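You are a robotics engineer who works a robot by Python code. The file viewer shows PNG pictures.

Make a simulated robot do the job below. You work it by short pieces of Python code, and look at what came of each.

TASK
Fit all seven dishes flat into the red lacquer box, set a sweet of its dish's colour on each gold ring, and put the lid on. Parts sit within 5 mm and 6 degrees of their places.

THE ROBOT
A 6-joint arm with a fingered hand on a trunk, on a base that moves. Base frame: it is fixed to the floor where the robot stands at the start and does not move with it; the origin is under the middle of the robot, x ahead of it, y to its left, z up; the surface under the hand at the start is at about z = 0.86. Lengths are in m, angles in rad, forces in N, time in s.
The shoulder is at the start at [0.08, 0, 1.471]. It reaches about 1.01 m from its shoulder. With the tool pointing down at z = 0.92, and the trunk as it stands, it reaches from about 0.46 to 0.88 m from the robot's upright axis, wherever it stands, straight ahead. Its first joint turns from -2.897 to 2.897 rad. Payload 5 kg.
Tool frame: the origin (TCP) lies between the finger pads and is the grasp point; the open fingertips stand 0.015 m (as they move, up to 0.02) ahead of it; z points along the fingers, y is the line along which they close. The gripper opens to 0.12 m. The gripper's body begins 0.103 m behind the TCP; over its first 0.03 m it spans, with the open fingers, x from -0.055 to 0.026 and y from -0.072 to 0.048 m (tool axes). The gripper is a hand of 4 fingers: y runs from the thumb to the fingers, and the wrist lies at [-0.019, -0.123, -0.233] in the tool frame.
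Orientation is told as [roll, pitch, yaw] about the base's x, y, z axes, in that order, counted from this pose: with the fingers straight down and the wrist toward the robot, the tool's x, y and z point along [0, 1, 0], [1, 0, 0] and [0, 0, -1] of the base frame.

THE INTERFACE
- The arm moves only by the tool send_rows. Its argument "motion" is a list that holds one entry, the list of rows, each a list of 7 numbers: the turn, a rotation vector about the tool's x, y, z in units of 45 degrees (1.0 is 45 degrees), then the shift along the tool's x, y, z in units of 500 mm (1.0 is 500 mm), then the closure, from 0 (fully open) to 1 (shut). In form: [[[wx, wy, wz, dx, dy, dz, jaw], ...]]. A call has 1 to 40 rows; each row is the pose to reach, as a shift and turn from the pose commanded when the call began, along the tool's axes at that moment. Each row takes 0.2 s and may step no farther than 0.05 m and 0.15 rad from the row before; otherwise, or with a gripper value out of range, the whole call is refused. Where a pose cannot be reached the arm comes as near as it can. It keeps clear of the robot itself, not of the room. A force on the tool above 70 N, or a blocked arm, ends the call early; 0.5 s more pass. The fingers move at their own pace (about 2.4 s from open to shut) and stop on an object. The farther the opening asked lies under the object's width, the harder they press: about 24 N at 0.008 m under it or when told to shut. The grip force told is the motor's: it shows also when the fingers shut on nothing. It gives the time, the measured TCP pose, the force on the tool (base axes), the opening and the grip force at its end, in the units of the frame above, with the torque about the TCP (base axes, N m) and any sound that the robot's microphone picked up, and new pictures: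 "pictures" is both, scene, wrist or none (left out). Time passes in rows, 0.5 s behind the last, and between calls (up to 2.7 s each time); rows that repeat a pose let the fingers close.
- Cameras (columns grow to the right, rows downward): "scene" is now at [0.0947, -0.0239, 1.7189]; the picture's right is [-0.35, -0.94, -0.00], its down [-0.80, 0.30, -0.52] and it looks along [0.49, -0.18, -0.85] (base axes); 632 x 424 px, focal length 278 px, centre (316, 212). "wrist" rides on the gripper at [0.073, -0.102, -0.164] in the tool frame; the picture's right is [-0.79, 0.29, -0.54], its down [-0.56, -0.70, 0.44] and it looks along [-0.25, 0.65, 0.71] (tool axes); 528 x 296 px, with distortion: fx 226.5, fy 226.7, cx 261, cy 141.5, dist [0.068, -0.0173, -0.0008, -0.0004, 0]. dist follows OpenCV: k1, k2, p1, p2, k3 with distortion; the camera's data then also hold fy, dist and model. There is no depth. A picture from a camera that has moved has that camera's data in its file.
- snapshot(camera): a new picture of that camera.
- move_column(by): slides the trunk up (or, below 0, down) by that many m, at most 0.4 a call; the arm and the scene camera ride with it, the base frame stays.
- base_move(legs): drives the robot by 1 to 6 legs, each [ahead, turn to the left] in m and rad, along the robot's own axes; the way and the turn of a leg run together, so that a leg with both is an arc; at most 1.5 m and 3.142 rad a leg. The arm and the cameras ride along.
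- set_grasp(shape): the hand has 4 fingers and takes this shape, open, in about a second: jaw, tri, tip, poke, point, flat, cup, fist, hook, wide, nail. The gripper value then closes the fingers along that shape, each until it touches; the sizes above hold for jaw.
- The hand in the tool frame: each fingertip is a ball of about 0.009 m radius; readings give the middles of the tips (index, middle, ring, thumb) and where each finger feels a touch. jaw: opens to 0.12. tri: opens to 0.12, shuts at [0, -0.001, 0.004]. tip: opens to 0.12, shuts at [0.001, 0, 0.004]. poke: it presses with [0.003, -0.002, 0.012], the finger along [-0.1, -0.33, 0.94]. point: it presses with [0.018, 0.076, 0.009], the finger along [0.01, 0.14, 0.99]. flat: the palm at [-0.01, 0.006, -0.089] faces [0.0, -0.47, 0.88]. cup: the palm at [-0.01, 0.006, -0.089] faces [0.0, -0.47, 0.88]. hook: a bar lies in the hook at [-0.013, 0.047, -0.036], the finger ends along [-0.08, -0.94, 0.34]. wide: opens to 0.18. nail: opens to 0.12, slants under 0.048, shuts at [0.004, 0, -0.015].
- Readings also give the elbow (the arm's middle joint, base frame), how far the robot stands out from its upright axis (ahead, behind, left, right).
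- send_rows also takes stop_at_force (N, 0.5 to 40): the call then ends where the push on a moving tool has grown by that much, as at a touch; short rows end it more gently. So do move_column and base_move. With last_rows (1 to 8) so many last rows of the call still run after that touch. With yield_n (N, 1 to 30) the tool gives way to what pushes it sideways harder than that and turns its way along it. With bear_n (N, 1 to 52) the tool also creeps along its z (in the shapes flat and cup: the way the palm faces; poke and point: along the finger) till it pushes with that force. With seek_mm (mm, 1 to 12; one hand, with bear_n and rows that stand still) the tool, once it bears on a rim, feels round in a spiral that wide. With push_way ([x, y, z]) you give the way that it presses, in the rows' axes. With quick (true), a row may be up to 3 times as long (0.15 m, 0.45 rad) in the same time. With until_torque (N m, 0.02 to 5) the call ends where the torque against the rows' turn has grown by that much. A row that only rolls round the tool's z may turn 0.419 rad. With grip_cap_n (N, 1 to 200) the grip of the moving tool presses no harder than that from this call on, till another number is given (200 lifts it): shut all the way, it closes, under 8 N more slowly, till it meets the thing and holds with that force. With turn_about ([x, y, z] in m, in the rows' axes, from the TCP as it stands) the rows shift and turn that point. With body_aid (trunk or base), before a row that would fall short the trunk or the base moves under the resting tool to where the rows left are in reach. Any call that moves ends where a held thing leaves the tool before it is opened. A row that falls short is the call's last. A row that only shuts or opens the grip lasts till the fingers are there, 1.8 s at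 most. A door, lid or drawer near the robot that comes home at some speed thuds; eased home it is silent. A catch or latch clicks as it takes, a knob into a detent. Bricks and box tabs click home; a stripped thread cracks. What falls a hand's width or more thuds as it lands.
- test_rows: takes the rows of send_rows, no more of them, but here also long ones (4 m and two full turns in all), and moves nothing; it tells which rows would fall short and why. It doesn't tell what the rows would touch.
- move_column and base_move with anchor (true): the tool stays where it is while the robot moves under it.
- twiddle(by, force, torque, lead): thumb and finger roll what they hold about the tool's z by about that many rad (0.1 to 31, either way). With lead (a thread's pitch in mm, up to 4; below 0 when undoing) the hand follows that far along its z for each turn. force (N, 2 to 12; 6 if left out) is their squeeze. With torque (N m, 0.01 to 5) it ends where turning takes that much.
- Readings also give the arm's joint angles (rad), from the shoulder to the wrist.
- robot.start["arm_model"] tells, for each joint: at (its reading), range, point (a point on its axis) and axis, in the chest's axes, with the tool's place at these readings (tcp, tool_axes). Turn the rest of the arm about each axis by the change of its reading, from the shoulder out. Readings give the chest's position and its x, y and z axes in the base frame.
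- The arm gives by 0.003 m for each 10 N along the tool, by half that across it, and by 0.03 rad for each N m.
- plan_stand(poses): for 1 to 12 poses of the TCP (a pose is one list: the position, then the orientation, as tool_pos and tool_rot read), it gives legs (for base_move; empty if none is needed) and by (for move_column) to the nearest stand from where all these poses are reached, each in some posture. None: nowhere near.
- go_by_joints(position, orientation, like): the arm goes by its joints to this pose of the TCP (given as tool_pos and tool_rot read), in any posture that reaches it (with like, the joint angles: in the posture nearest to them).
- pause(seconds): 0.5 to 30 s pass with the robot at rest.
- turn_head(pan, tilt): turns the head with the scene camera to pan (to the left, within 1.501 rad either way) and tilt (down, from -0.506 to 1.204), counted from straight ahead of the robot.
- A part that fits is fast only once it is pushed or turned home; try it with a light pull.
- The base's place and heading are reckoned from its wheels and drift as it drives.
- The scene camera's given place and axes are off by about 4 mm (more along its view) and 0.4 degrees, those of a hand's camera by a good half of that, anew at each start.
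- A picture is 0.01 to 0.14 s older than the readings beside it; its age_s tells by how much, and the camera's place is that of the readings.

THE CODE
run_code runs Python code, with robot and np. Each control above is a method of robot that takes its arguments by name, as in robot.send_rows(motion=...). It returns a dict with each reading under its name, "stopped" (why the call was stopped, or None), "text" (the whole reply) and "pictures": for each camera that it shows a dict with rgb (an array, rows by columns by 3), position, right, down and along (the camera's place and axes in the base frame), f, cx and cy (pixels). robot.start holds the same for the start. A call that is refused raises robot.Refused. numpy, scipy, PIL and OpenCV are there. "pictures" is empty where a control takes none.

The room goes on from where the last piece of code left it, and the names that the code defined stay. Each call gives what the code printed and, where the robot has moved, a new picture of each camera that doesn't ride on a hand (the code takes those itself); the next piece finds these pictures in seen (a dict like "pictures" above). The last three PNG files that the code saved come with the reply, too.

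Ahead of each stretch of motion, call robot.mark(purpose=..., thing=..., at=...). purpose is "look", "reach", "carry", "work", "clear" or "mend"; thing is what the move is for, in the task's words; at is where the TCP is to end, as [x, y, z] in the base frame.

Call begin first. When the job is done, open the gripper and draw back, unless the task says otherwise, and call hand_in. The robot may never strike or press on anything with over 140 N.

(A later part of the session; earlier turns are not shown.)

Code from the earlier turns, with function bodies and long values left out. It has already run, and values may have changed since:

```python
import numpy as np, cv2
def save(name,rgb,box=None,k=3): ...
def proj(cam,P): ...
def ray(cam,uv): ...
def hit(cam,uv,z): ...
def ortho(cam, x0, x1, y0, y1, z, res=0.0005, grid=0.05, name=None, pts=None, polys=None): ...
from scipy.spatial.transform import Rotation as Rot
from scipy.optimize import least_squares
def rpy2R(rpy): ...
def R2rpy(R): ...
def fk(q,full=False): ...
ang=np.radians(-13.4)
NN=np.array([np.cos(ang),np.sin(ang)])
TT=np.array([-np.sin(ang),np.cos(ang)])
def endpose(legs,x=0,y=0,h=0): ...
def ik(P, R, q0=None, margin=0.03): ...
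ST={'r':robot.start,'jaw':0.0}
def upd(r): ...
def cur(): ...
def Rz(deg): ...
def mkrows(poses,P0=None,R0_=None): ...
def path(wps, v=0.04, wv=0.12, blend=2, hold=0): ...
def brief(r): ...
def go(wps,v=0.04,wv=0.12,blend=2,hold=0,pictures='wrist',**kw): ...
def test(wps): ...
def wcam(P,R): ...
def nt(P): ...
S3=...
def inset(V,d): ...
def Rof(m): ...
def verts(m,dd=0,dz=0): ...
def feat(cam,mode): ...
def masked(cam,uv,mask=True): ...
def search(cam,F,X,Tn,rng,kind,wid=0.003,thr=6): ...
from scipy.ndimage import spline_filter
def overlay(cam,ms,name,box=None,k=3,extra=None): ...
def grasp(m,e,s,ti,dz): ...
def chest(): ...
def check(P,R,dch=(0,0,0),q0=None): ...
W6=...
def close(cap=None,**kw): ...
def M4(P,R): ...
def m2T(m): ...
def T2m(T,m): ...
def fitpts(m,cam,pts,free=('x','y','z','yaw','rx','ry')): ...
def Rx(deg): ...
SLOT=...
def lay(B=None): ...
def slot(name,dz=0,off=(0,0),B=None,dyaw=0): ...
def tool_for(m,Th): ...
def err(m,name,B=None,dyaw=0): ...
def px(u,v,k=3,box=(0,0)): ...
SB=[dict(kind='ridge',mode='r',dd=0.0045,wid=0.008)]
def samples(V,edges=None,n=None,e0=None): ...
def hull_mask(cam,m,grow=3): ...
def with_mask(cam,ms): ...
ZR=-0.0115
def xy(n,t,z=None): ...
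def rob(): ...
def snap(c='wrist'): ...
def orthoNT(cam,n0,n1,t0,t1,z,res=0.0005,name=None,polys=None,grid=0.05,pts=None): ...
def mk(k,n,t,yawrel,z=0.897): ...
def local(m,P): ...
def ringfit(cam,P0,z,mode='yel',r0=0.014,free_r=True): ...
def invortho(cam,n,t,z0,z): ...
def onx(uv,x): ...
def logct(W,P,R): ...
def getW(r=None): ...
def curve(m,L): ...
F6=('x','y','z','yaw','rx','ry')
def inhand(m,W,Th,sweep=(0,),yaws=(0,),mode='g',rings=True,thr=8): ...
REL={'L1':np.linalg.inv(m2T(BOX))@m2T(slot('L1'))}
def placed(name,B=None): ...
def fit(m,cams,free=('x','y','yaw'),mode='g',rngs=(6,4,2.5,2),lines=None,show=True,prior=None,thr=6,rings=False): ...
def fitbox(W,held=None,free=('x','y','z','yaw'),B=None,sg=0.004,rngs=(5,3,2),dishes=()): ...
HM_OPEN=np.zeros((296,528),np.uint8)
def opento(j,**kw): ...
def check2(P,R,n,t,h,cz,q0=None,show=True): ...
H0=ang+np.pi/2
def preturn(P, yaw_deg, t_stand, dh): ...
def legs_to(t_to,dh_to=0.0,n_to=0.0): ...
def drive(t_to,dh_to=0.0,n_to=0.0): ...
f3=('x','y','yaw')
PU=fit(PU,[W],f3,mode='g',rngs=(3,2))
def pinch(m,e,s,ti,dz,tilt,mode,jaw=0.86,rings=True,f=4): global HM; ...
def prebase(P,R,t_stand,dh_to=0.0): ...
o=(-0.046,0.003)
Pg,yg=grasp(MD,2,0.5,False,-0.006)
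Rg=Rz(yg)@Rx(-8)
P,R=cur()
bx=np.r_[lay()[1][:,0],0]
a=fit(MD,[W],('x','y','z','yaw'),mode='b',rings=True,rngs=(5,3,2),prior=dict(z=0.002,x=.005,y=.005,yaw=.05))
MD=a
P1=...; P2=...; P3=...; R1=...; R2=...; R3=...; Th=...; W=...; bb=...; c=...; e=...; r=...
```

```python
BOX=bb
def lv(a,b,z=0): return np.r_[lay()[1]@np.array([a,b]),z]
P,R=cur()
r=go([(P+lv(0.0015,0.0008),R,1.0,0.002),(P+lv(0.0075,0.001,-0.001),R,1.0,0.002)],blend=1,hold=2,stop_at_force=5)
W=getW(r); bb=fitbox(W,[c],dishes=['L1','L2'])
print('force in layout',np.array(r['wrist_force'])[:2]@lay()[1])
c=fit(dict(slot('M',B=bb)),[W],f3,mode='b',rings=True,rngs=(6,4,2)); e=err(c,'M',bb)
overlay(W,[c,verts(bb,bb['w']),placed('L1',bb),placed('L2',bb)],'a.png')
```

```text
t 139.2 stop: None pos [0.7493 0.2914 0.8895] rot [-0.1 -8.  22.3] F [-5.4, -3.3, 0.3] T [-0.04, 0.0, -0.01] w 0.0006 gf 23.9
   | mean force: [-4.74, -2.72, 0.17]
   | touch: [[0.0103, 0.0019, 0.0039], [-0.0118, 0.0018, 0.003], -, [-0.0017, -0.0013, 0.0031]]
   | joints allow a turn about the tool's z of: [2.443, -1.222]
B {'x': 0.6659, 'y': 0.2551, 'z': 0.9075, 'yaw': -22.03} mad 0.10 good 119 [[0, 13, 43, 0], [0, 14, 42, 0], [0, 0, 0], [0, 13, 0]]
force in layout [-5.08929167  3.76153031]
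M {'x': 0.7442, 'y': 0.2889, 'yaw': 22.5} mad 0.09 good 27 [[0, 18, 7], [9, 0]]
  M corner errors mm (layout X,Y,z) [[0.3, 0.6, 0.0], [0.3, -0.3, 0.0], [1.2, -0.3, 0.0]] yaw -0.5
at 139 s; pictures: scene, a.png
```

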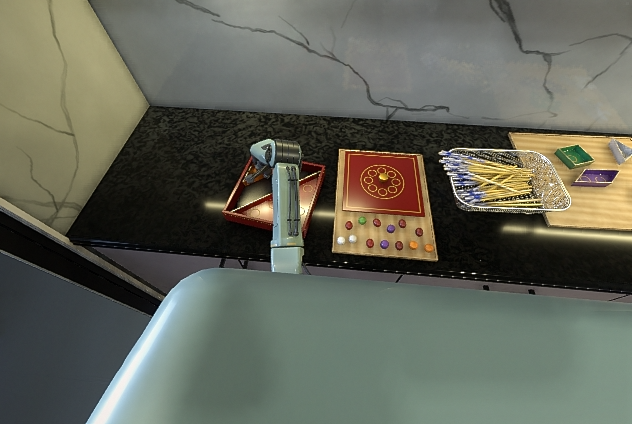

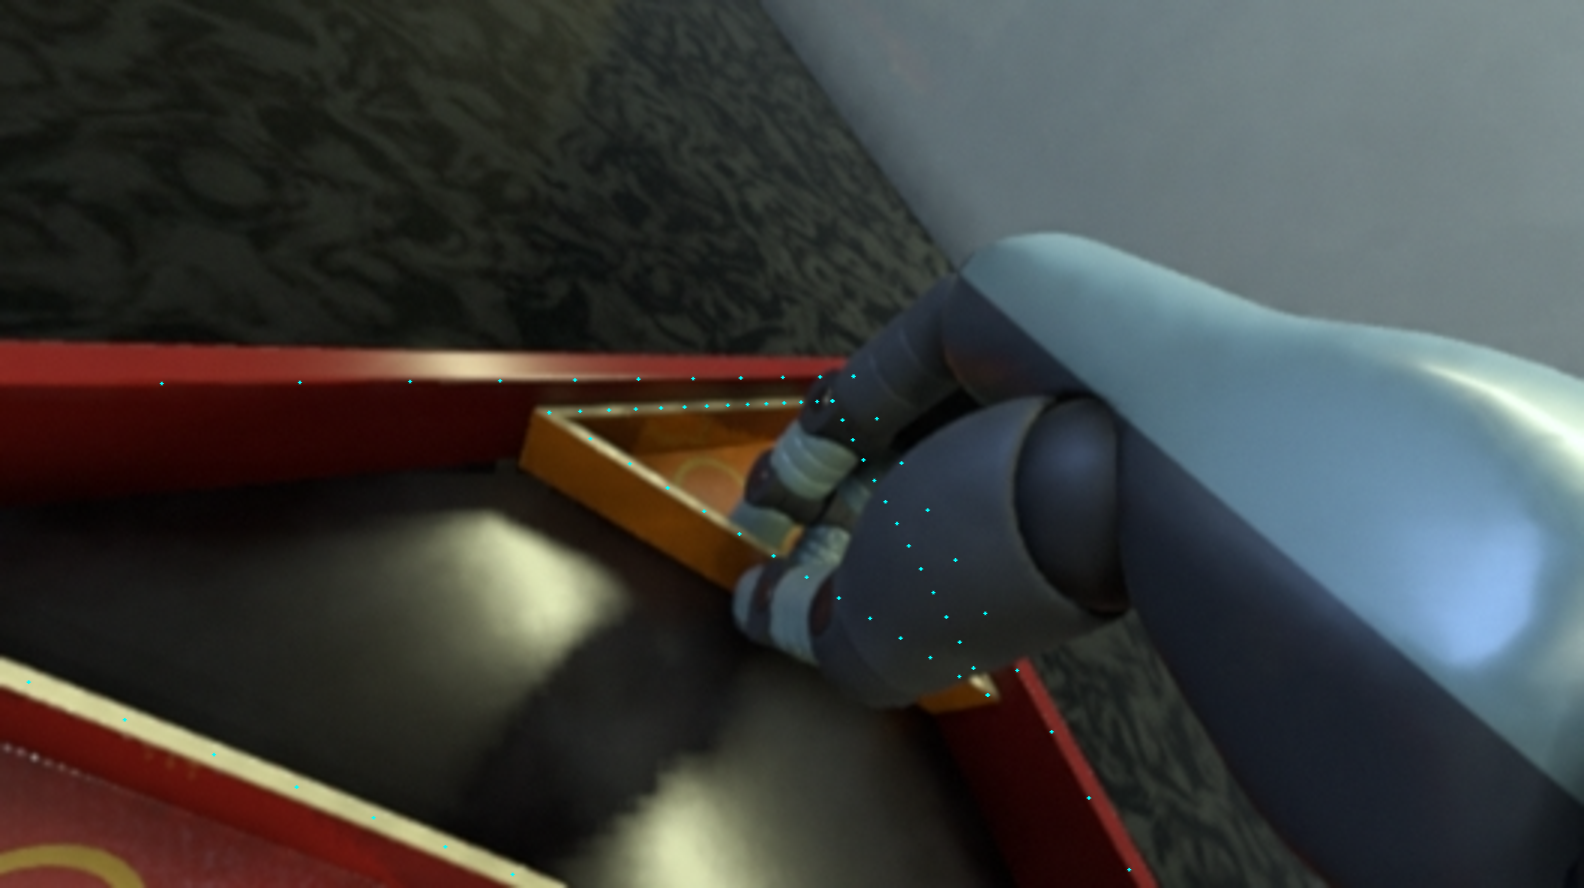

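```python
BOX=bb
robot.mark(purpose='clear',thing='orange dish in the box',at=list(map(float,cur()[0]+[0,0,0.14])))
r=opento(0.90); HM=HM_OPEN
Pg,yg=grasp(PU,0,0.60,False,-0.006); print(nt(Pg),yg+13.4); check2(Pg,Rz(yg)@Rx(-8),0,-0.60,H0,1.36)
Pp,Rp=prebase(Pg+xy(-0.06,-0.02,0.15),Rz(yg)@Rx(-6),-0.60); print(nt(Pp))
P,R=cur()
r=go([(P+[0,0,0.035],R,0.90,0.02),(Pp+xy(0.02,0.14,0.0),Rz(0)@Rx(-7),0.88)],hold=0,pictures='wrist')
W=getW(r); REL['M']=np.linalg.inv(m2T(BOX))@m2T(slot('M'))
bb=fitbox(W,dishes=['L1','L2'],rngs=(5,3,2)); BOX=bb
m=fit(placed('M'),[W],f3,mode='b',rings=True,rngs=(3,2,1.5)); err(m,'M')
overlay(W,[verts(bb,bb['w']),placed('L1'),placed('L2'),m],'a.png')
```

```text
t 141.5 stop: None pos [0.7493 0.2911 0.8893] rot [ 0.1 -8.1 22.4] F [0.2, 0.4, -0.9] T [0.0, 0.01, -0.02] w 0.0102 gf 0.0
   | mean force: [-0.38, -0.11, -0.19]
   | joints allow a turn about the tool's z of: [2.443, -1.396]
[ 0.72337535 -0.65087321] 3.0311140071016602
  err 0.0000 q [ 1.84  0.58  0.    1.29  0.25 -1.12 -0.34] elbow [ 0.25 -0.59  1.04]
[0.66184485 0.12330753]
t 144.0 stop: None pos [0.7253 0.1009 1.0412] rot [-0.3 -7.  -0.1] F [0.0, 1.1, -0.5] T [-0.02, -0.02, 0.01] w 0.0137 gf 0.1
   | joints allow a turn about the tool's z of: [1.745, -1.92]
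B {'x': 0.6658, 'y': 0.2573, 'z': 0.908, 'yaw': -22.11} mad 0.19 good 179 [[20, 60, 17, 0], [13, 60, 17, 0], [24, 0, 9], [0, 0, 0]]
M {'x': 0.7441, 'y': 0.2897, 'yaw': 23.12} mad 0.17 good 68 [[24, 15, 18], [15, 7]]
  M corner errors mm (layout X,Y,z) [[-0.2, -0.6, 0.0], [-0.2, -0.1, 0.0], [-0.7, -0.1, 0.0]] yaw 0.2
at 144 s; pictures: scene, a.png
```

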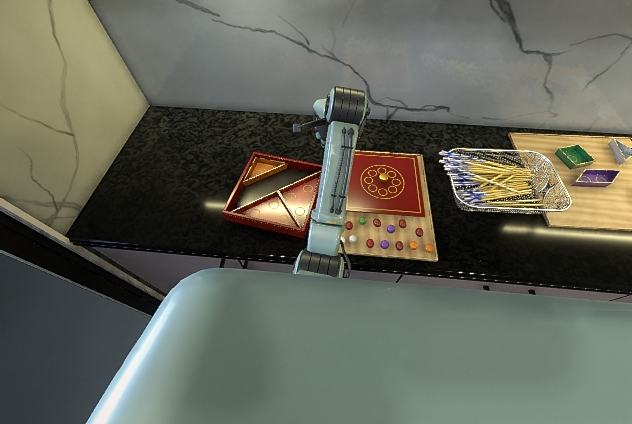

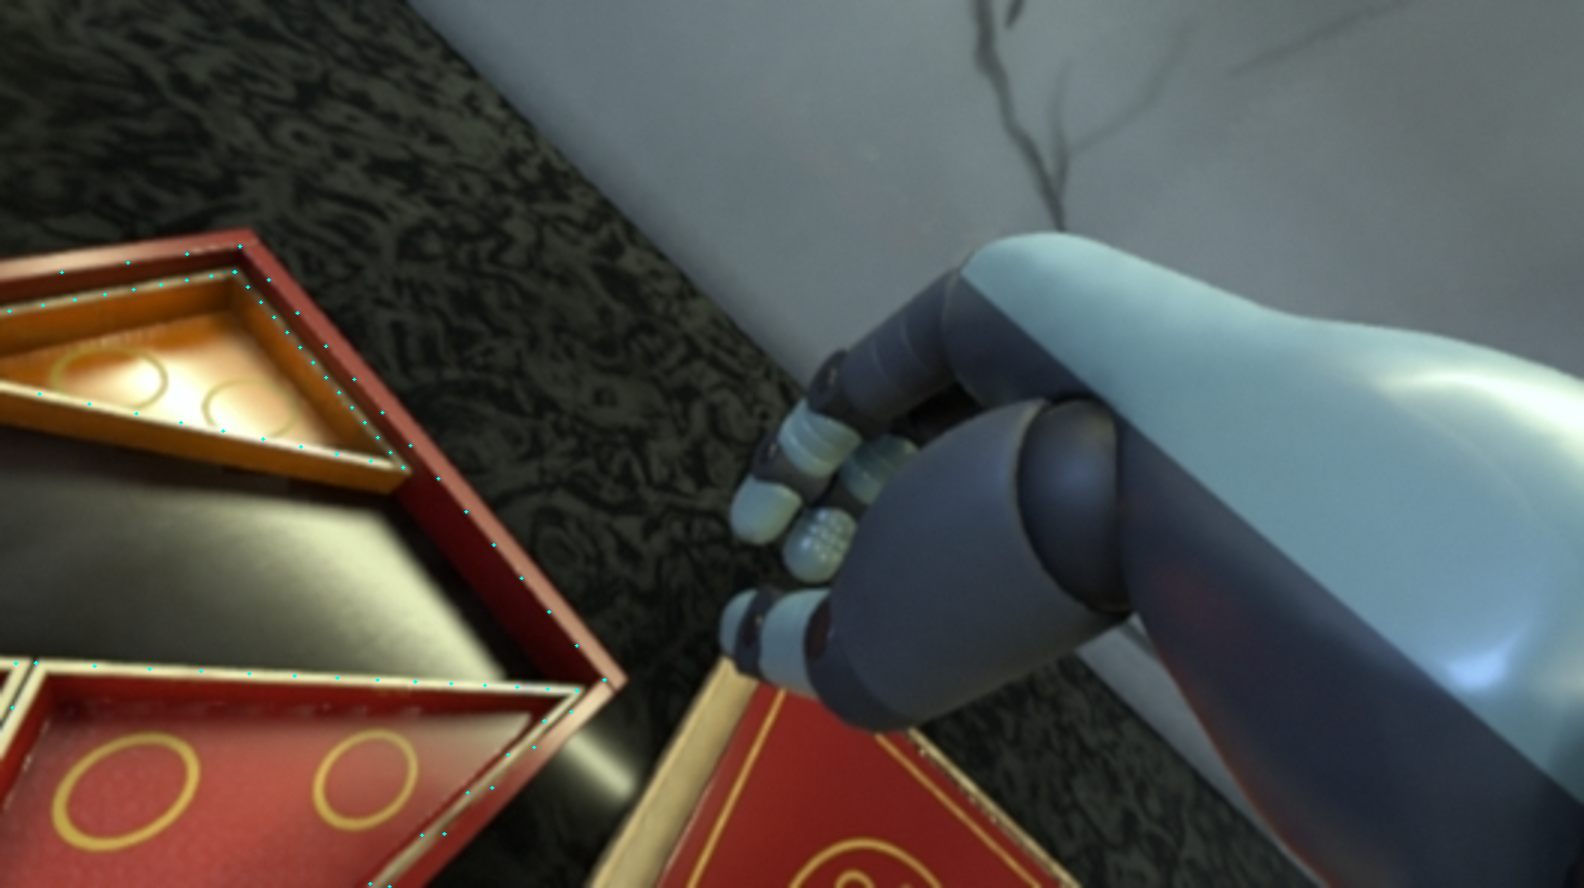

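```python
REL['M']=np.linalg.inv(m2T(BOX))@m2T(m)
l1=fit(placed('L1'),[W],f3,rings=True,rngs=(2,1.5)); err(l1,'L1')
def chan(a,e,b,e2):
    A=verts(a); B=verts(b); p,q=A[e,:2],A[(e+1)%len(A),:2]; t=(q-p)/np.linalg.norm(q-p); n=np.array([t[1],-t[0]])
    return np.round([(B[e2,:2]-p)@n*1000,(B[(e2+1)%len(B),:2]-p)@n*1000],1)
print('channel wrist',chan(l1,0,m,2))
S=seen['scene']
bs=fit(dict(BOX,x=BOX['x']+0.006,y=BOX['y']-0.004),[S],f3,lines=SB,rngs=(3,2,1.5))
ms={nm:fit(placed(nm,bs),[S],f3,mode='g',rngs=(1.5,1.2),thr=20,prior=dict(x=.003,y=.003,yaw=.01)) for nm in ('L1','L2','M')}
for nm in ms: err(ms[nm],nm,bs)
print('channel scene',chan(ms['L1'],0,ms['M'],2),chan(ms['L2'],1,ms['M'],2))
tk=fit(dict(fit(dict(k='L',x=0.8905,y=0.6302,z=0.8885,yaw=np.radians(187.9)),[W6],F6,show=False),d=0.001,w=0.003),[W6],('d','w'),lines=[dict(kind='up',mode='g'),dict(kind='down',mode='g',w=True)],rngs=(2,1.5))
robot.mark(purpose='reach',thing='purple dish',at=list(map(float,Pg)))
r=drive(-0.68); W=getW()
a=fit(PU,[W],f3,mode='g',rngs=(8,5,3,2)); overlay(W,[a],'a.png')
```

```text
L {'x': 0.6214, 'y': 0.1456, 'yaw': 67.78} mad 0.19 good 80 [[24, 1, 9], [0, 24, 24]]
  L1 corner errors mm (layout X,Y,z) [[-0.4, -1.0, 0.0], [-0.2, -1.2, 0.0], [0.0, -1.0, 0.0]] yaw -0.1
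channel wrist [88.6 89.6]
B {'x': 0.6733, 'y': 0.2543, 'yaw': -21.89} mad 0.17 good 170 [[55, 60, 60, 40]]
L {'x': 0.6259, 'y': 0.1457, 'yaw': 67.97} mad 0.11 good 57 [[24, 24, 11]]
L {'x': 0.5611, 'y': 0.2976, 'yaw': -21.64} mad 0.12 good 52 [[24, 24, 13]]
M {'x': 0.7508, 'y': 0.2878, 'yaw': 23.29} mad 0.10 good 68 [[24, 24, 24]]
  L1 corner errors mm (layout X,Y,z) [[1.3, 3.5, 0.0], [1.6, 3.2, 0.0], [1.9, 3.5, 0.0]] yaw -0.1
  L2 corner errors mm (layout X,Y,z) [[-1.6, -0.3, 0.0], [-1.2, 0.2, 0.0], [-1.6, 0.7, 0.0]] yaw 0.2
  M corner errors mm (layout X,Y,z) [[0.2, 0.4, 0.0], [0.2, 0.7, 0.0], [-0.2, 0.7, 0.0]] yaw 0.2
channel scene [90.2 91.1] [90.6 90.4]
L {'d': 0.001, 'w': 0.003} mad 0.20 good 100 [[24, 11, 12], [24, 22, 12]]
t 148.8 stop: None pos [ 0.5257 -0.7544  1.0413] rot [-0.2 -7.1 -0.6] F [-0.3, -0.1, -0.8] T [0.03, -0.05, 0.02] w 0.0137 gf 0.0
robot n,t,h [ 0.0018 -0.6833  1.341 ]
P {'x': 0.5815, 'y': -0.8138, 'yaw': -99.9} mad 0.01 good 41 [[17, 0, 0, 24]]
at 149 s; pictures: scene, a.png
```

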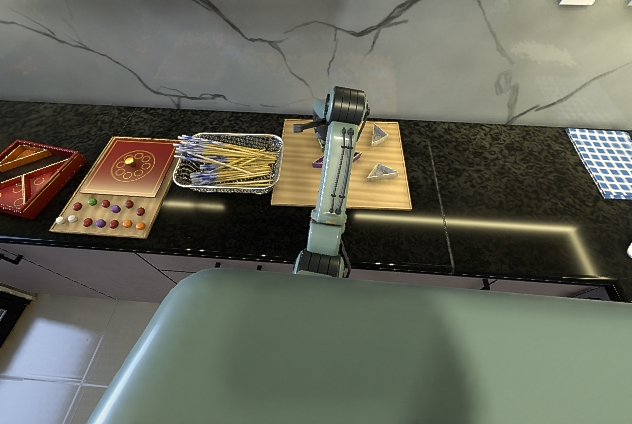

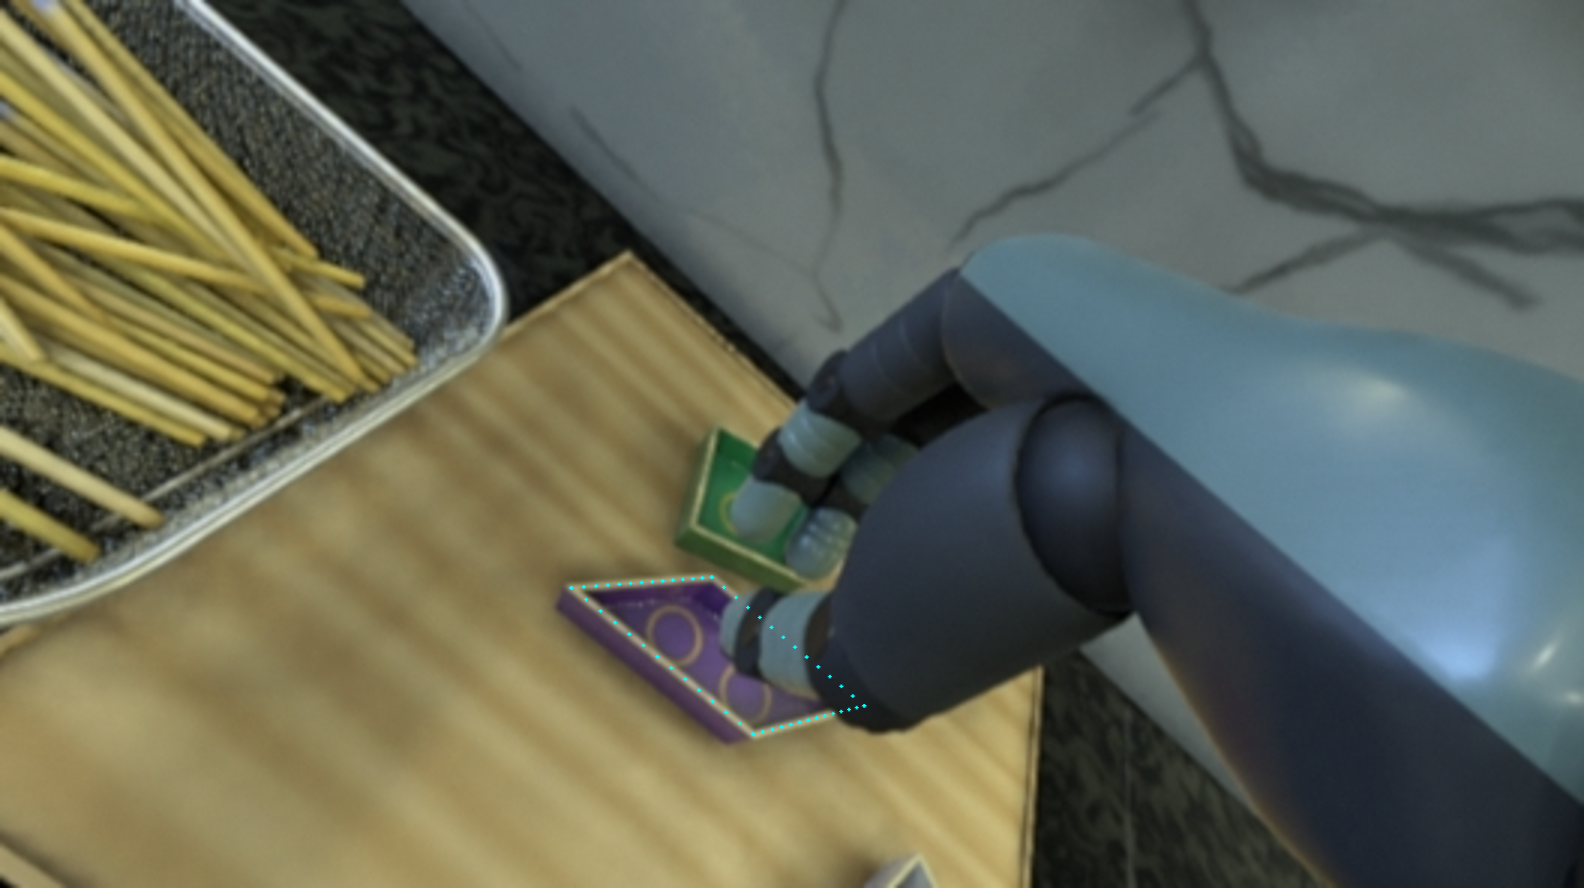

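```python
def hover_over(m,e,s,ti,dz,tilt,mode,jaw=0.86,via=None,rings=True,thr=6):
    Pg,yg=grasp(m,e,s,ti,dz); Rg=Rz(yg)@Rx(tilt); check(Pg,Rg)
    via=xy(-0.008,0,0.075) if via is None else via
    r=go([(Pg+via,Rg,jaw,0.035),(Pg+[0,0,0.032],Rg,jaw,0.018)],hold=1)
    W=getW(r); a=fit(m,[W],('x','y','z','yaw'),mode=mode,rngs=(5,3,2),rings=rings,prior=dict(z=0.002,x=.006,y=.006,yaw=.04),thr=thr)
    return a,W
PU=fit(a,[W],('x','y','z','yaw'),rings=True,rngs=(2,1.5),prior=dict(z=0.002))
a,W=hover_over(PU,0,0.60,False,-0.006,-8,'g'); overlay(W,[a],'a.png')
```

```text
P {'x': 0.5813, 'y': -0.8137, 'z': 0.895, 'yaw': -100.05} mad 0.09 good 55 [[17, 0, 0, 24], [17, 0]]
ik err 0.0000 q [ 1.68  0.54  0.    1.36  0.13 -1.12 -0.18] elbow n,t,z [ 0.24  -0.633  1.032] wrist n,t [ 0.573 -0.671]
t 151.2 stop: None pos [ 0.5581 -0.7911  0.9237] rot [ -0.3  -7.9 -10.1] F [-0.5, -0.3, 0.1] T [-0.02, 0.02, 0.01] w 0.0162 gf 0.1
   | joints allow a turn about the tool's z of: [1.92, -1.396]
P {'x': 0.583, 'y': -0.8141, 'z': 0.8944, 'yaw': -100.12} mad 0.09 good 46 [[12, 0, 0, 23], [13, 0]]
at 151 s; pictures: scene, a.png
```

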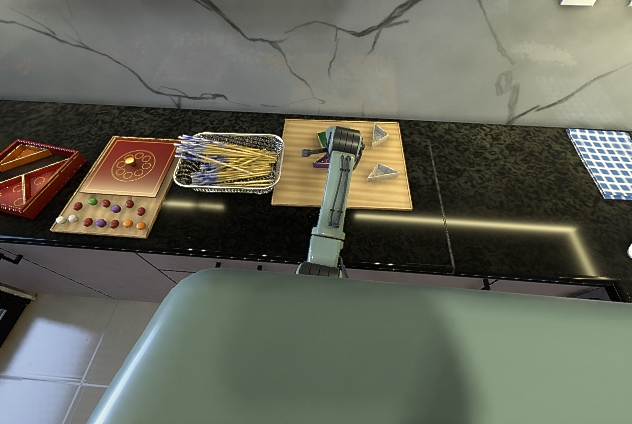

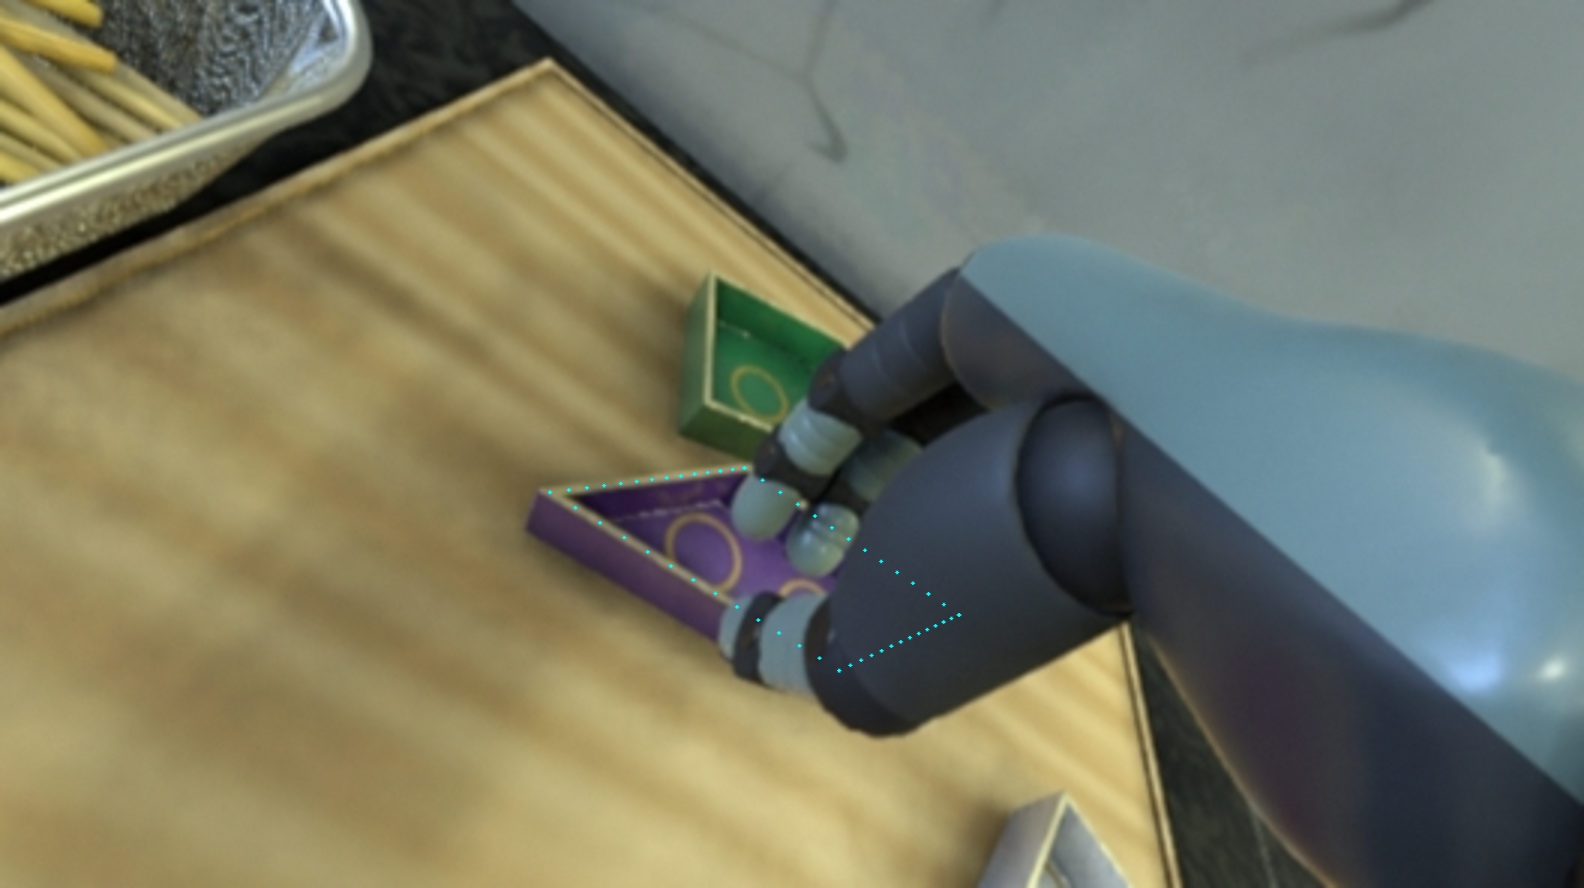

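```python
PU=dict(a,z=0.8953); PU=fit(PU,[W],f3,rings=True,rngs=(2,1.5))
c,Th,W=pinch(PU,0,0.60,False,-0.006,-8,'g',jaw=0.87)
if Th is not None:
    c0=fit(dict(c,z=PU['z'],rx=0,ry=0),[W],f3,rings=True,rngs=(2,1.5)); Th0=np.linalg.inv(M4(*cur()))@m2T(c0); print('rim in tool',np.round((verts(c0)-cur()[0])@cur()[1],4))
    P,R=cur()
    robot.mark(purpose='carry',thing='purple dish',at=list(map(float,P+xy(-0.03,0.0,0.14))))
    r=go([(P+[0,0,0.02],R,1.0,0.012),(P+xy(-0.03,0.0,0.14),R,1.0,0.03)],hold=2)
    W=getW(r); c,Th=inhand(c0,W,Th0,sweep=(0,6)); print('rim in tool',np.round((verts(c)-cur()[0])@cur()[1],4)); overlay(W,[c],'a.png',(150,100,370,260),6)
```

```text
P {'x': 0.5825, 'y': -0.814, 'yaw': -100.09} mad 0.11 good 45 [[12, 0, 0, 23], [13, 0]]
t 153.0 stop: None pos [ 0.5576 -0.7932  0.8871] rot [  0.2  -7.8 -10.1] F [0.3, -0.1, -0.5] T [-0.03, 0.03, -0.03] w 0.0155 gf 0.1
   | joints allow a turn about the tool's z of: [1.745, -1.222]
P {'x': 0.5822, 'y': -0.8141, 'z': 0.8944, 'yaw': -100.17} mad 0.11 good 30 [[9, 0, 0, 19], [3, 0]]
t 154.1 stop: None pos [ 0.5573 -0.7933  0.8872] rot [  0.2  -7.8 -10.1] F [0.6, 1.1, -0.5] T [-0.04, 0.02, -0.04] w 0.0 gf 24.4
   | mean force: [0.37, -0.22, 0.33]
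   | touch: [[0.0125, 0.0019, 0.0056], [-0.011, 0.0021, 0.0045], -, [-0.0003, -0.0008, 0.0037]]
   | joints allow a turn about the tool's z of: [1.745, -1.222]
[[0.0126, 0.009, 0.0055], [-0.0106, 0.009, 0.0042], [-0.0328, -0.0081, -0.0659], [0.0001, -0.0079, 0.0044]]
P {'x': 0.5808, 'y': -0.8135, 'z': 0.8933, 'yaw': -98.49, 'rx': -0.73, 'ry': 0.75} mad 0.10 good 32 [[8, 0, 0, 20], [4, 0]]
 rim z [0.8948 0.8933 0.8919 0.8934] swing 8.5
P {'x': 0.5796, 'y': -0.8135, 'yaw': -98.99} mad 0.10 good 29 [[8, 0, 0, 20], [4, 0]]
rim in tool [[ 0.0675 -0.0026 -0.0083]
 [-0.0454 -0.0003 -0.0084]
 [-0.0993  0.0553 -0.001 ]
 [ 0.0136  0.053  -0.0009]]
t 156.2 stop: None pos [ 0.527  -0.7857  1.028 ] rot [  0.2  -7.8 -10.1] F [-0.7, 0.2, -2.0] T [0.02, 0.05, 0.0] w 0.0 gf 24.3
   | mean force: [-0.41, 0.12, -1.34]
   | touch: [[0.0122, 0.0008, 0.0042], [-0.0137, 0.003, 0.003], -, [-0.0006, -0.0019, 0.0044]]
   | joints allow a turn about the tool's z of: [1.745, -1.92]
P {'x': 0.5505, 'y': -0.8042, 'z': 1.0333, 'yaw': -94.8, 'rx': -6.11, 'ry': 0.7} mad 0.10 good 35 [[8, 0, 0, 21], [6, 0]]
 rim z [1.0373 1.0359 1.0293 1.0307] swing 13.9
rim in tool [[ 0.0669 -0.0073 -0.0101]
 [-0.0455  0.0029 -0.0077]
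 [-0.0952  0.061   0.0066]
 [ 0.0173  0.0508  0.0043]]
at 156 s; pictures: scene, a.png
```

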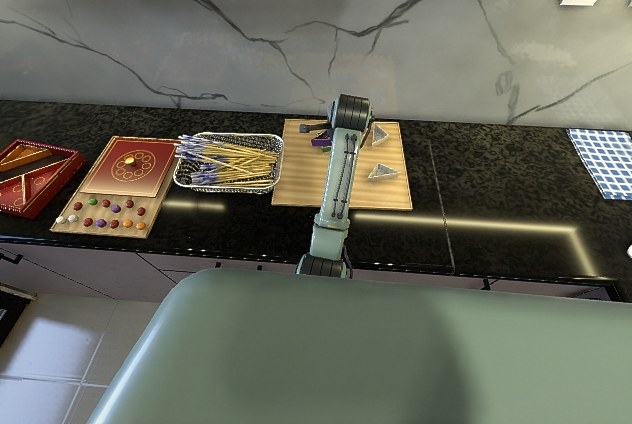

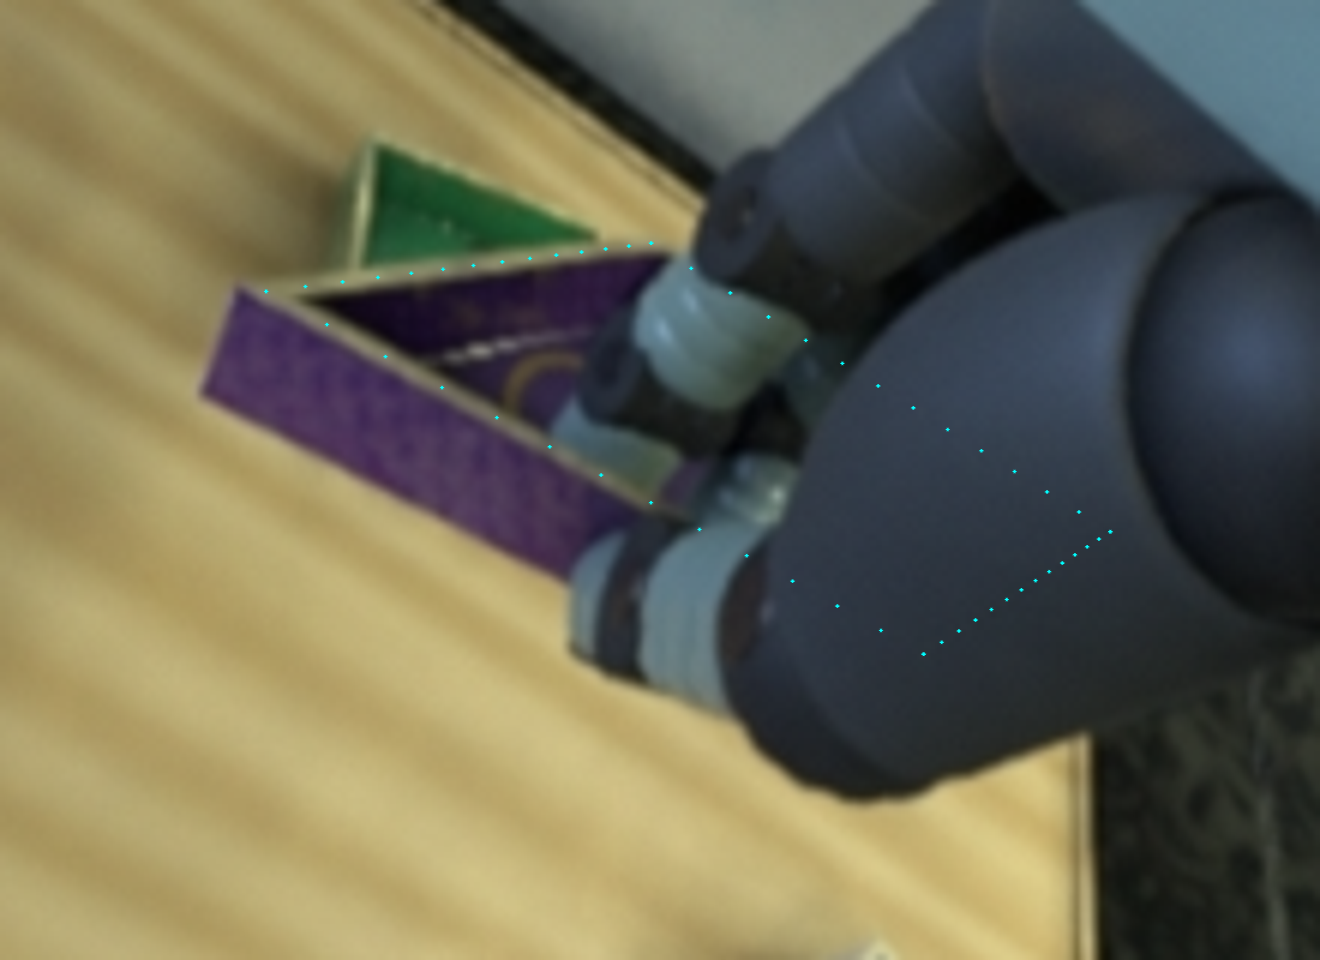

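```python
SLOT['P']=('P',-.5,-1.5,180)
Pf,Rf=tool_for(slot('P',0),Th); print(nt(Pf),np.degrees(R2rpy(Rf))); check2(Pf,Rf,0,-0.05,H0,1.36)
Pp,Rp=prebase(np.r_[Pf[:2],1.035],Rf,-0.05); print(nt(Pp)); check(Pp,Rp)
robot.mark(purpose='carry',thing='purple dish into the box',at=list(map(float,Pf)))
P,R=cur()
r=go([(P+xy(-0.01,0.05,0.012),R,1.0),(Pp,Rp,1.0)],v=0.04,wv=0.1,pictures=None)
r=drive(-0.05); S=r['pictures']['scene']; W=getW(); c,Th=inhand(c,W,Th)
bb=fitbox(W,[c],dishes=['L1','L2','M'],rngs=(9,6,4,2),sg=0.01)
overlay(W,[c,verts(bb,bb['w'])]+[placed(n,bb) for n in ('L1','L2','M')],'a.png')
```

```text
[0.65099466 0.38121229] [  0.09567561 -13.94233974 -27.46756258]
  err 0.0000 q [ 0.9   0.61  0.    1.18 -0.71 -1.24  0.96] elbow [0.21 0.19 1.05]
[ 0.65103427 -0.24900936]
ik err 0.0000 q [ 0.9   0.73  0.    1.41 -0.66 -1.51  0.73] elbow n,t,z [ 0.235 -0.417  1.082] wrist n,t [ 0.476 -0.226]
t 159.4 stop: None pos [ 0.5764 -0.3931  1.0335] rot [  0.1 -14.3 -26.9] F [-0.5, -0.4, -1.4] T [0.02, 0.03, 0.01] w 0.0 gf 23.7
   | touch: [[0.0106, -0.0006, 0.0034], [-0.0115, 0.0027, 0.0045], -, [0.0003, -0.0016, 0.004]]
   | joints allow a turn about the tool's z of: [1.047, -2.443]
t 163.2 stop: None pos [0.7258 0.245  1.0323] rot [  0.  -14.2 -27.4] F [0.0, 0.6, -2.3] T [-0.02, 0.05, -0.02] w 0.0 gf 23.5
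   | touch: [[0.0115, 0.0007, 0.004], [-0.0121, 0.0031, 0.0042], -, [0.0003, -0.0018, 0.004]]
robot n,t,h [-0.0043 -0.0247  1.338 ]
P {'x': 0.742, 'y': 0.2218, 'z': 1.0403, 'yaw': -110.83, 'rx': -2.19, 'ry': -0.1} mad 0.10 good 35 [[8, 0, 0, 22], [6, 0]]
 rim z [1.0412 1.0414 1.0394 1.0392] swing 16.3
B {'x': 0.6563, 'y': 0.2628, 'z': 0.907, 'yaw': -21.64} mad 0.15 good 242 [[16, 55, 31, 0], [17, 60, 31, 0], [17, 0, 6], [0, 0, 0], [24, 24, 24]]
at 163 s; pictures: scene, a.png
```

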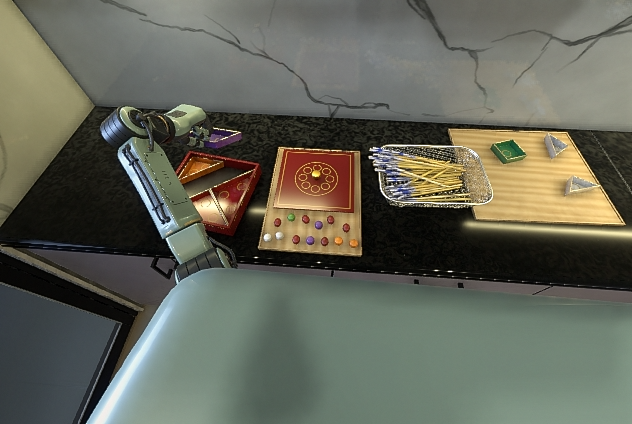

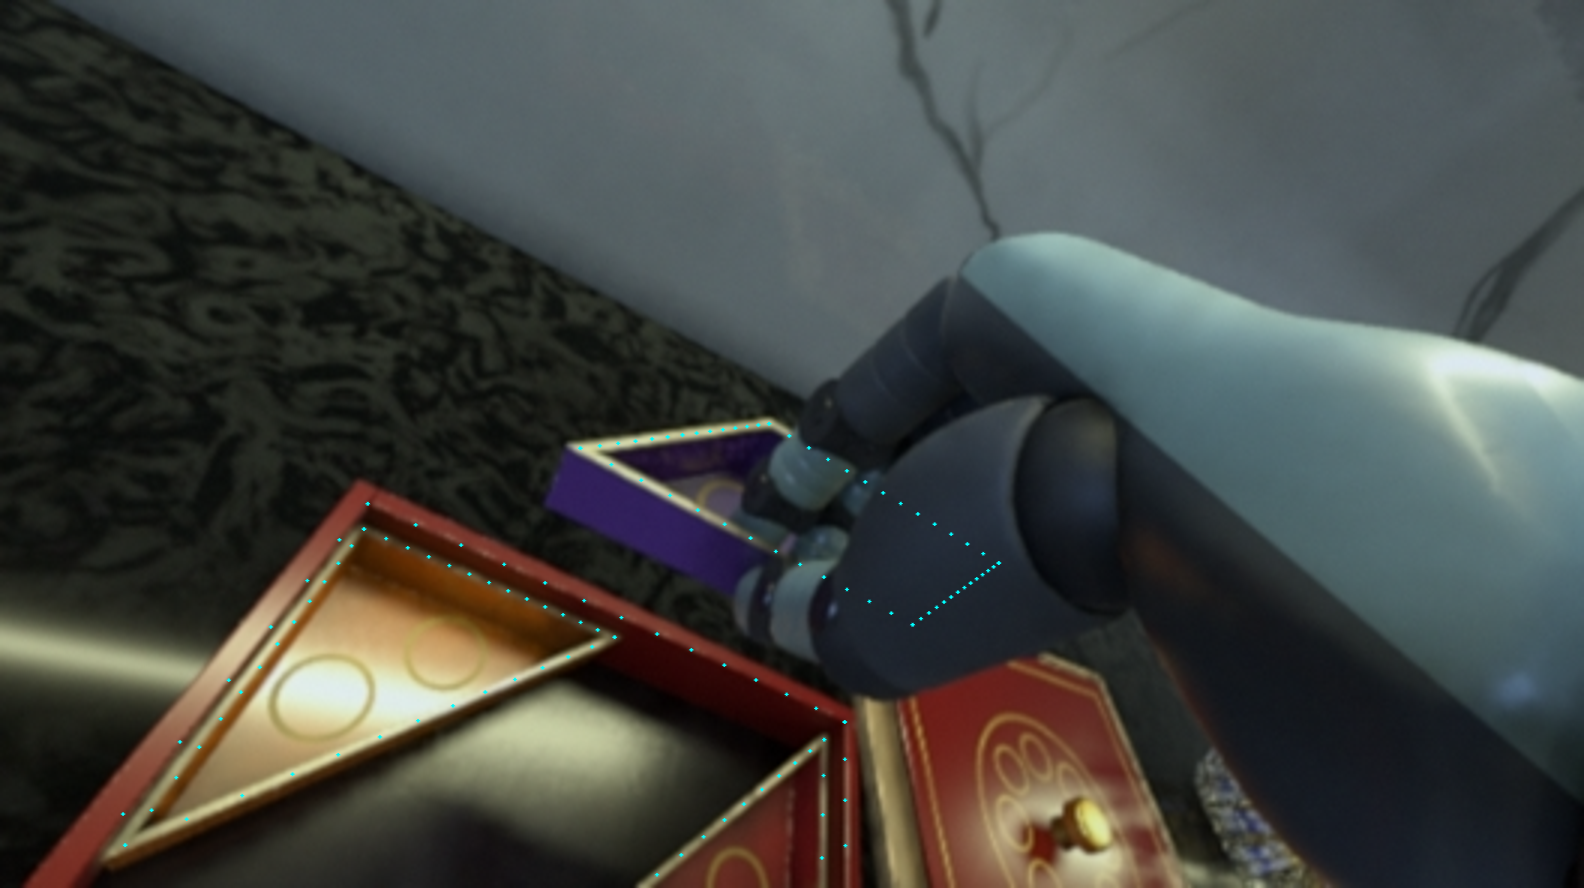

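```python
def wall_line(S,n0,a0,tr):
    F=spline_filter(np.asarray(S['rgb']).astype(float).mean(2),3); x=np.array([n0,a0])
    ts=np.linspace(tr[0],tr[1],120)
    def pts(x):
        N=np.array([np.cos(x[1]),np.sin(x[1]),0]); T=np.array([-N[1],N[0],0]); return N*x[0]+ts[:,None]*T+[0,0,0.864],np.tile(T,(len(ts),1))
    for rng in (7,4,2):
        X,Tn=pts(x); q,nrm,ok,_=search(S,F,X,Tn,rng,'down',thr=15)
        x=least_squares(lambda y:(((proj(S,pts(y)[0])-q)*nrm).sum(1))[ok],x,loss='cauchy',f_scale=0.5).x
    return x,int(ok.sum())
ref,k=wall_line(S3,0.98,ang,(-1.0,0.9)); print(ref[0],np.degrees(ref[1]),k)
now,k=wall_line(S,0.98,ang,(-1.0,0.9)); print(now[0],np.degrees(now[1]),k)
ANG0=ang; O=np.zeros(2)
def xy(n,t,z=None):
    p=NN*n+TT*t
    return np.array([p[0],p[1]]) if z is None else np.array([p[0],p[1],z])
def XY(n,t,z): return xy(n,t,z)+np.r_[O,0]
def nt(P): P=np.asarray(P)[...,:2]-O; return np.array([P@NN,P@TT]).T
def rob():
    x,y,h=ST['r']['robot x, y, heading']; n,t=nt([x,y]); return n,t,h
def prebase(P,R,t_stand,dh_to=0.0):
    n0,t0,h=rob(); T0=M4(XY(n0,t0,0),Rot.from_euler('z',h).as_matrix()); T1=M4(XY(0,t_stand,0),Rot.from_euler('z',H0+dh_to).as_matrix())
    T=T0@np.linalg.inv(T1)@M4(P,R); return T[:3,3],T[:3,:3]
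def check2(P,R,n,t,h,cz,q0=None,show=True):
    A=Rot.from_euler('z',h).as_matrix(); c=XY(n,t,cz)
    q,e=ik(A.T@(np.array(P)-c),A.T@R,q0); pts=fk(q,True)[2]; el=A@pts[3]+c
    if show: print('  err %.4f'%e,'q',np.round(q,2),'elbow',np.round([*nt(el),el[2]],2))
    return q
def recounter(S,tr=None):
    global ang,NN,TT,O,H0
    t=rob()[1]; x,k=wall_line(S,ref[0]+O@NN,ang+ref[1]-ANG0,tr or (max(t-1.0,-1.3),min(t+1.0,0.9)))
    if k>30:
        ang=ANG0+x[1]-ref[1]; NN=np.array([np.cos(ang),np.sin(ang)]); TT=np.array([-NN[1],NN[0]]); O=NN*(x[0]-ref[0])+TT*(O@TT); H0=ang+np.pi/2
    print('counter',k,round(np.degrees(ang),2),np.round(O,4),'robot',np.round(rob(),4),'H0 %.4f'%H0)
recounter(S)
BOX=bb
def aligned(S,B,held=(),dishes=()):
    Sm=with_mask(S,list(held))
    ls=SB+[dict(kind='ridge',mode='g',thr=25,fn=(lambda m,nm=nm:samples(verts(placed(nm,m))))) for nm in dishes]
    bs=fit(dict(B,x=B['x']+0.006,y=B['y']-0.003),[Sm],f3,lines=[dict(SB[0],dd=0.0041)]+ls[1:],rngs=(3,2,1.2))
    T=m2T(B)@np.linalg.inv(m2T(bs)); A=dict(S); A['position']=T[:3,:3]@S['position']+T[:3,3]
    for k in ('right','down','along'): A[k]=T[:3,:3]@S[k]
    return A
P1,R1=tool_for(slot('P',0.042,off=(0.002,0.002)),Th); check(P1,R1)
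r=go([(P1+[0,0,0.03],R1,1.0,0.03),(P1,R1,1.0,0.015)],hold=1,pictures='both')
W=getW(r); c,Th=inhand(c,W,Th); bb=fitbox(W,[c],dishes=['L1','L2','M']); err(c,'P',bb)
A=aligned(r['pictures']['scene'],bb,[c],['L1','L2','M'])
c2=fit(c,[W,A],F6,rngs=(2,1.5),thr=15,prior=dict(x=.003,y=.003,z=.003,rx=.1,ry=.1,yaw=.1)); err(c2,'P',bb)
overlay(W,[c2,verts(bb,bb['w'])]+[placed(n,bb) for n in ('L1','L2','M')],'a.png'); overlay(A,[c2,placed('L1',bb)],'b.png',(170,130,280,240),9)
```

```text
1.0185902852852535 -13.947431308534275 120
1.010623004750097 -12.280478467177591 114
counter 115 -11.73 [-0.0078  0.0016] robot [ 0.003  -0.0245  1.338 ] H0 1.3660
ik err 0.0000 q [ 0.91  0.57  0.    1.35 -0.72 -1.31  0.89] elbow n,t,z [0.209 0.203 1.038] wrist n,t [0.477 0.4  ]
t 165.7 stop: None pos [0.7112 0.2287 0.9293] rot [  0.6 -16.4 -28.5] F [0.1, 0.0, -0.4] T [0.05, 0.07, 0.03] w 0.0 gf 23.8
   | touch: [[0.0123, -0.0003, 0.0039], [-0.0137, 0.0035, 0.0041], -, [-0.0001, -0.0024, 0.0042]]
   | joints allow a turn about the tool's z of: [1.047, -2.618]
P {'x': 0.7267, 'y': 0.2062, 'z': 0.9381, 'yaw': -110.43, 'rx': -0.32, 'ry': 0.95} mad 0.09 good 36 [[8, 0, 0, 23], [6, 0]]
 rim z [0.9397 0.9378 0.9366 0.9384] swing 16.9
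B {'x': 0.6552, 'y': 0.2629, 'z': 0.9073, 'yaw': -21.65} mad 0.47 good 103 [[7, 24, 23, 0], [16, 21, 31, 0], [11, 0, 7], [0, 1, 0], [15, 24, 14]]
  P corner errors mm (layout X,Y,z) [[3.1, 4.5, 43.8], [3.1, 2.1, 42.0], [4.3, 0.9, 40.8], [4.3, 3.3, 42.6]] yaw 1.2
B {'x': 0.6626, 'y': 0.2619, 'yaw': -21.41} mad 0.37 good 137 [[58, 9, 27, 21], [11, 24, 24], [20, 8, 5], [3, 0, 1]]
P {'x': 0.7285, 'y': 0.2032, 'z': 0.9368, 'yaw': -112.14, 'rx': 2.82, 'ry': -0.39} mad 0.11 good 88 [[8, 0, 0, 22], [13, 24, 21, 6]]
  P corner errors mm (layout X,Y,z) [[1.8, -0.9, 39.1], [1.8, 0.1, 39.9], [1.4, 0.6, 42.9], [1.3, -0.4, 42.2]] yaw -0.5
at 166 s; pictures: scene, a.png, b.png
```

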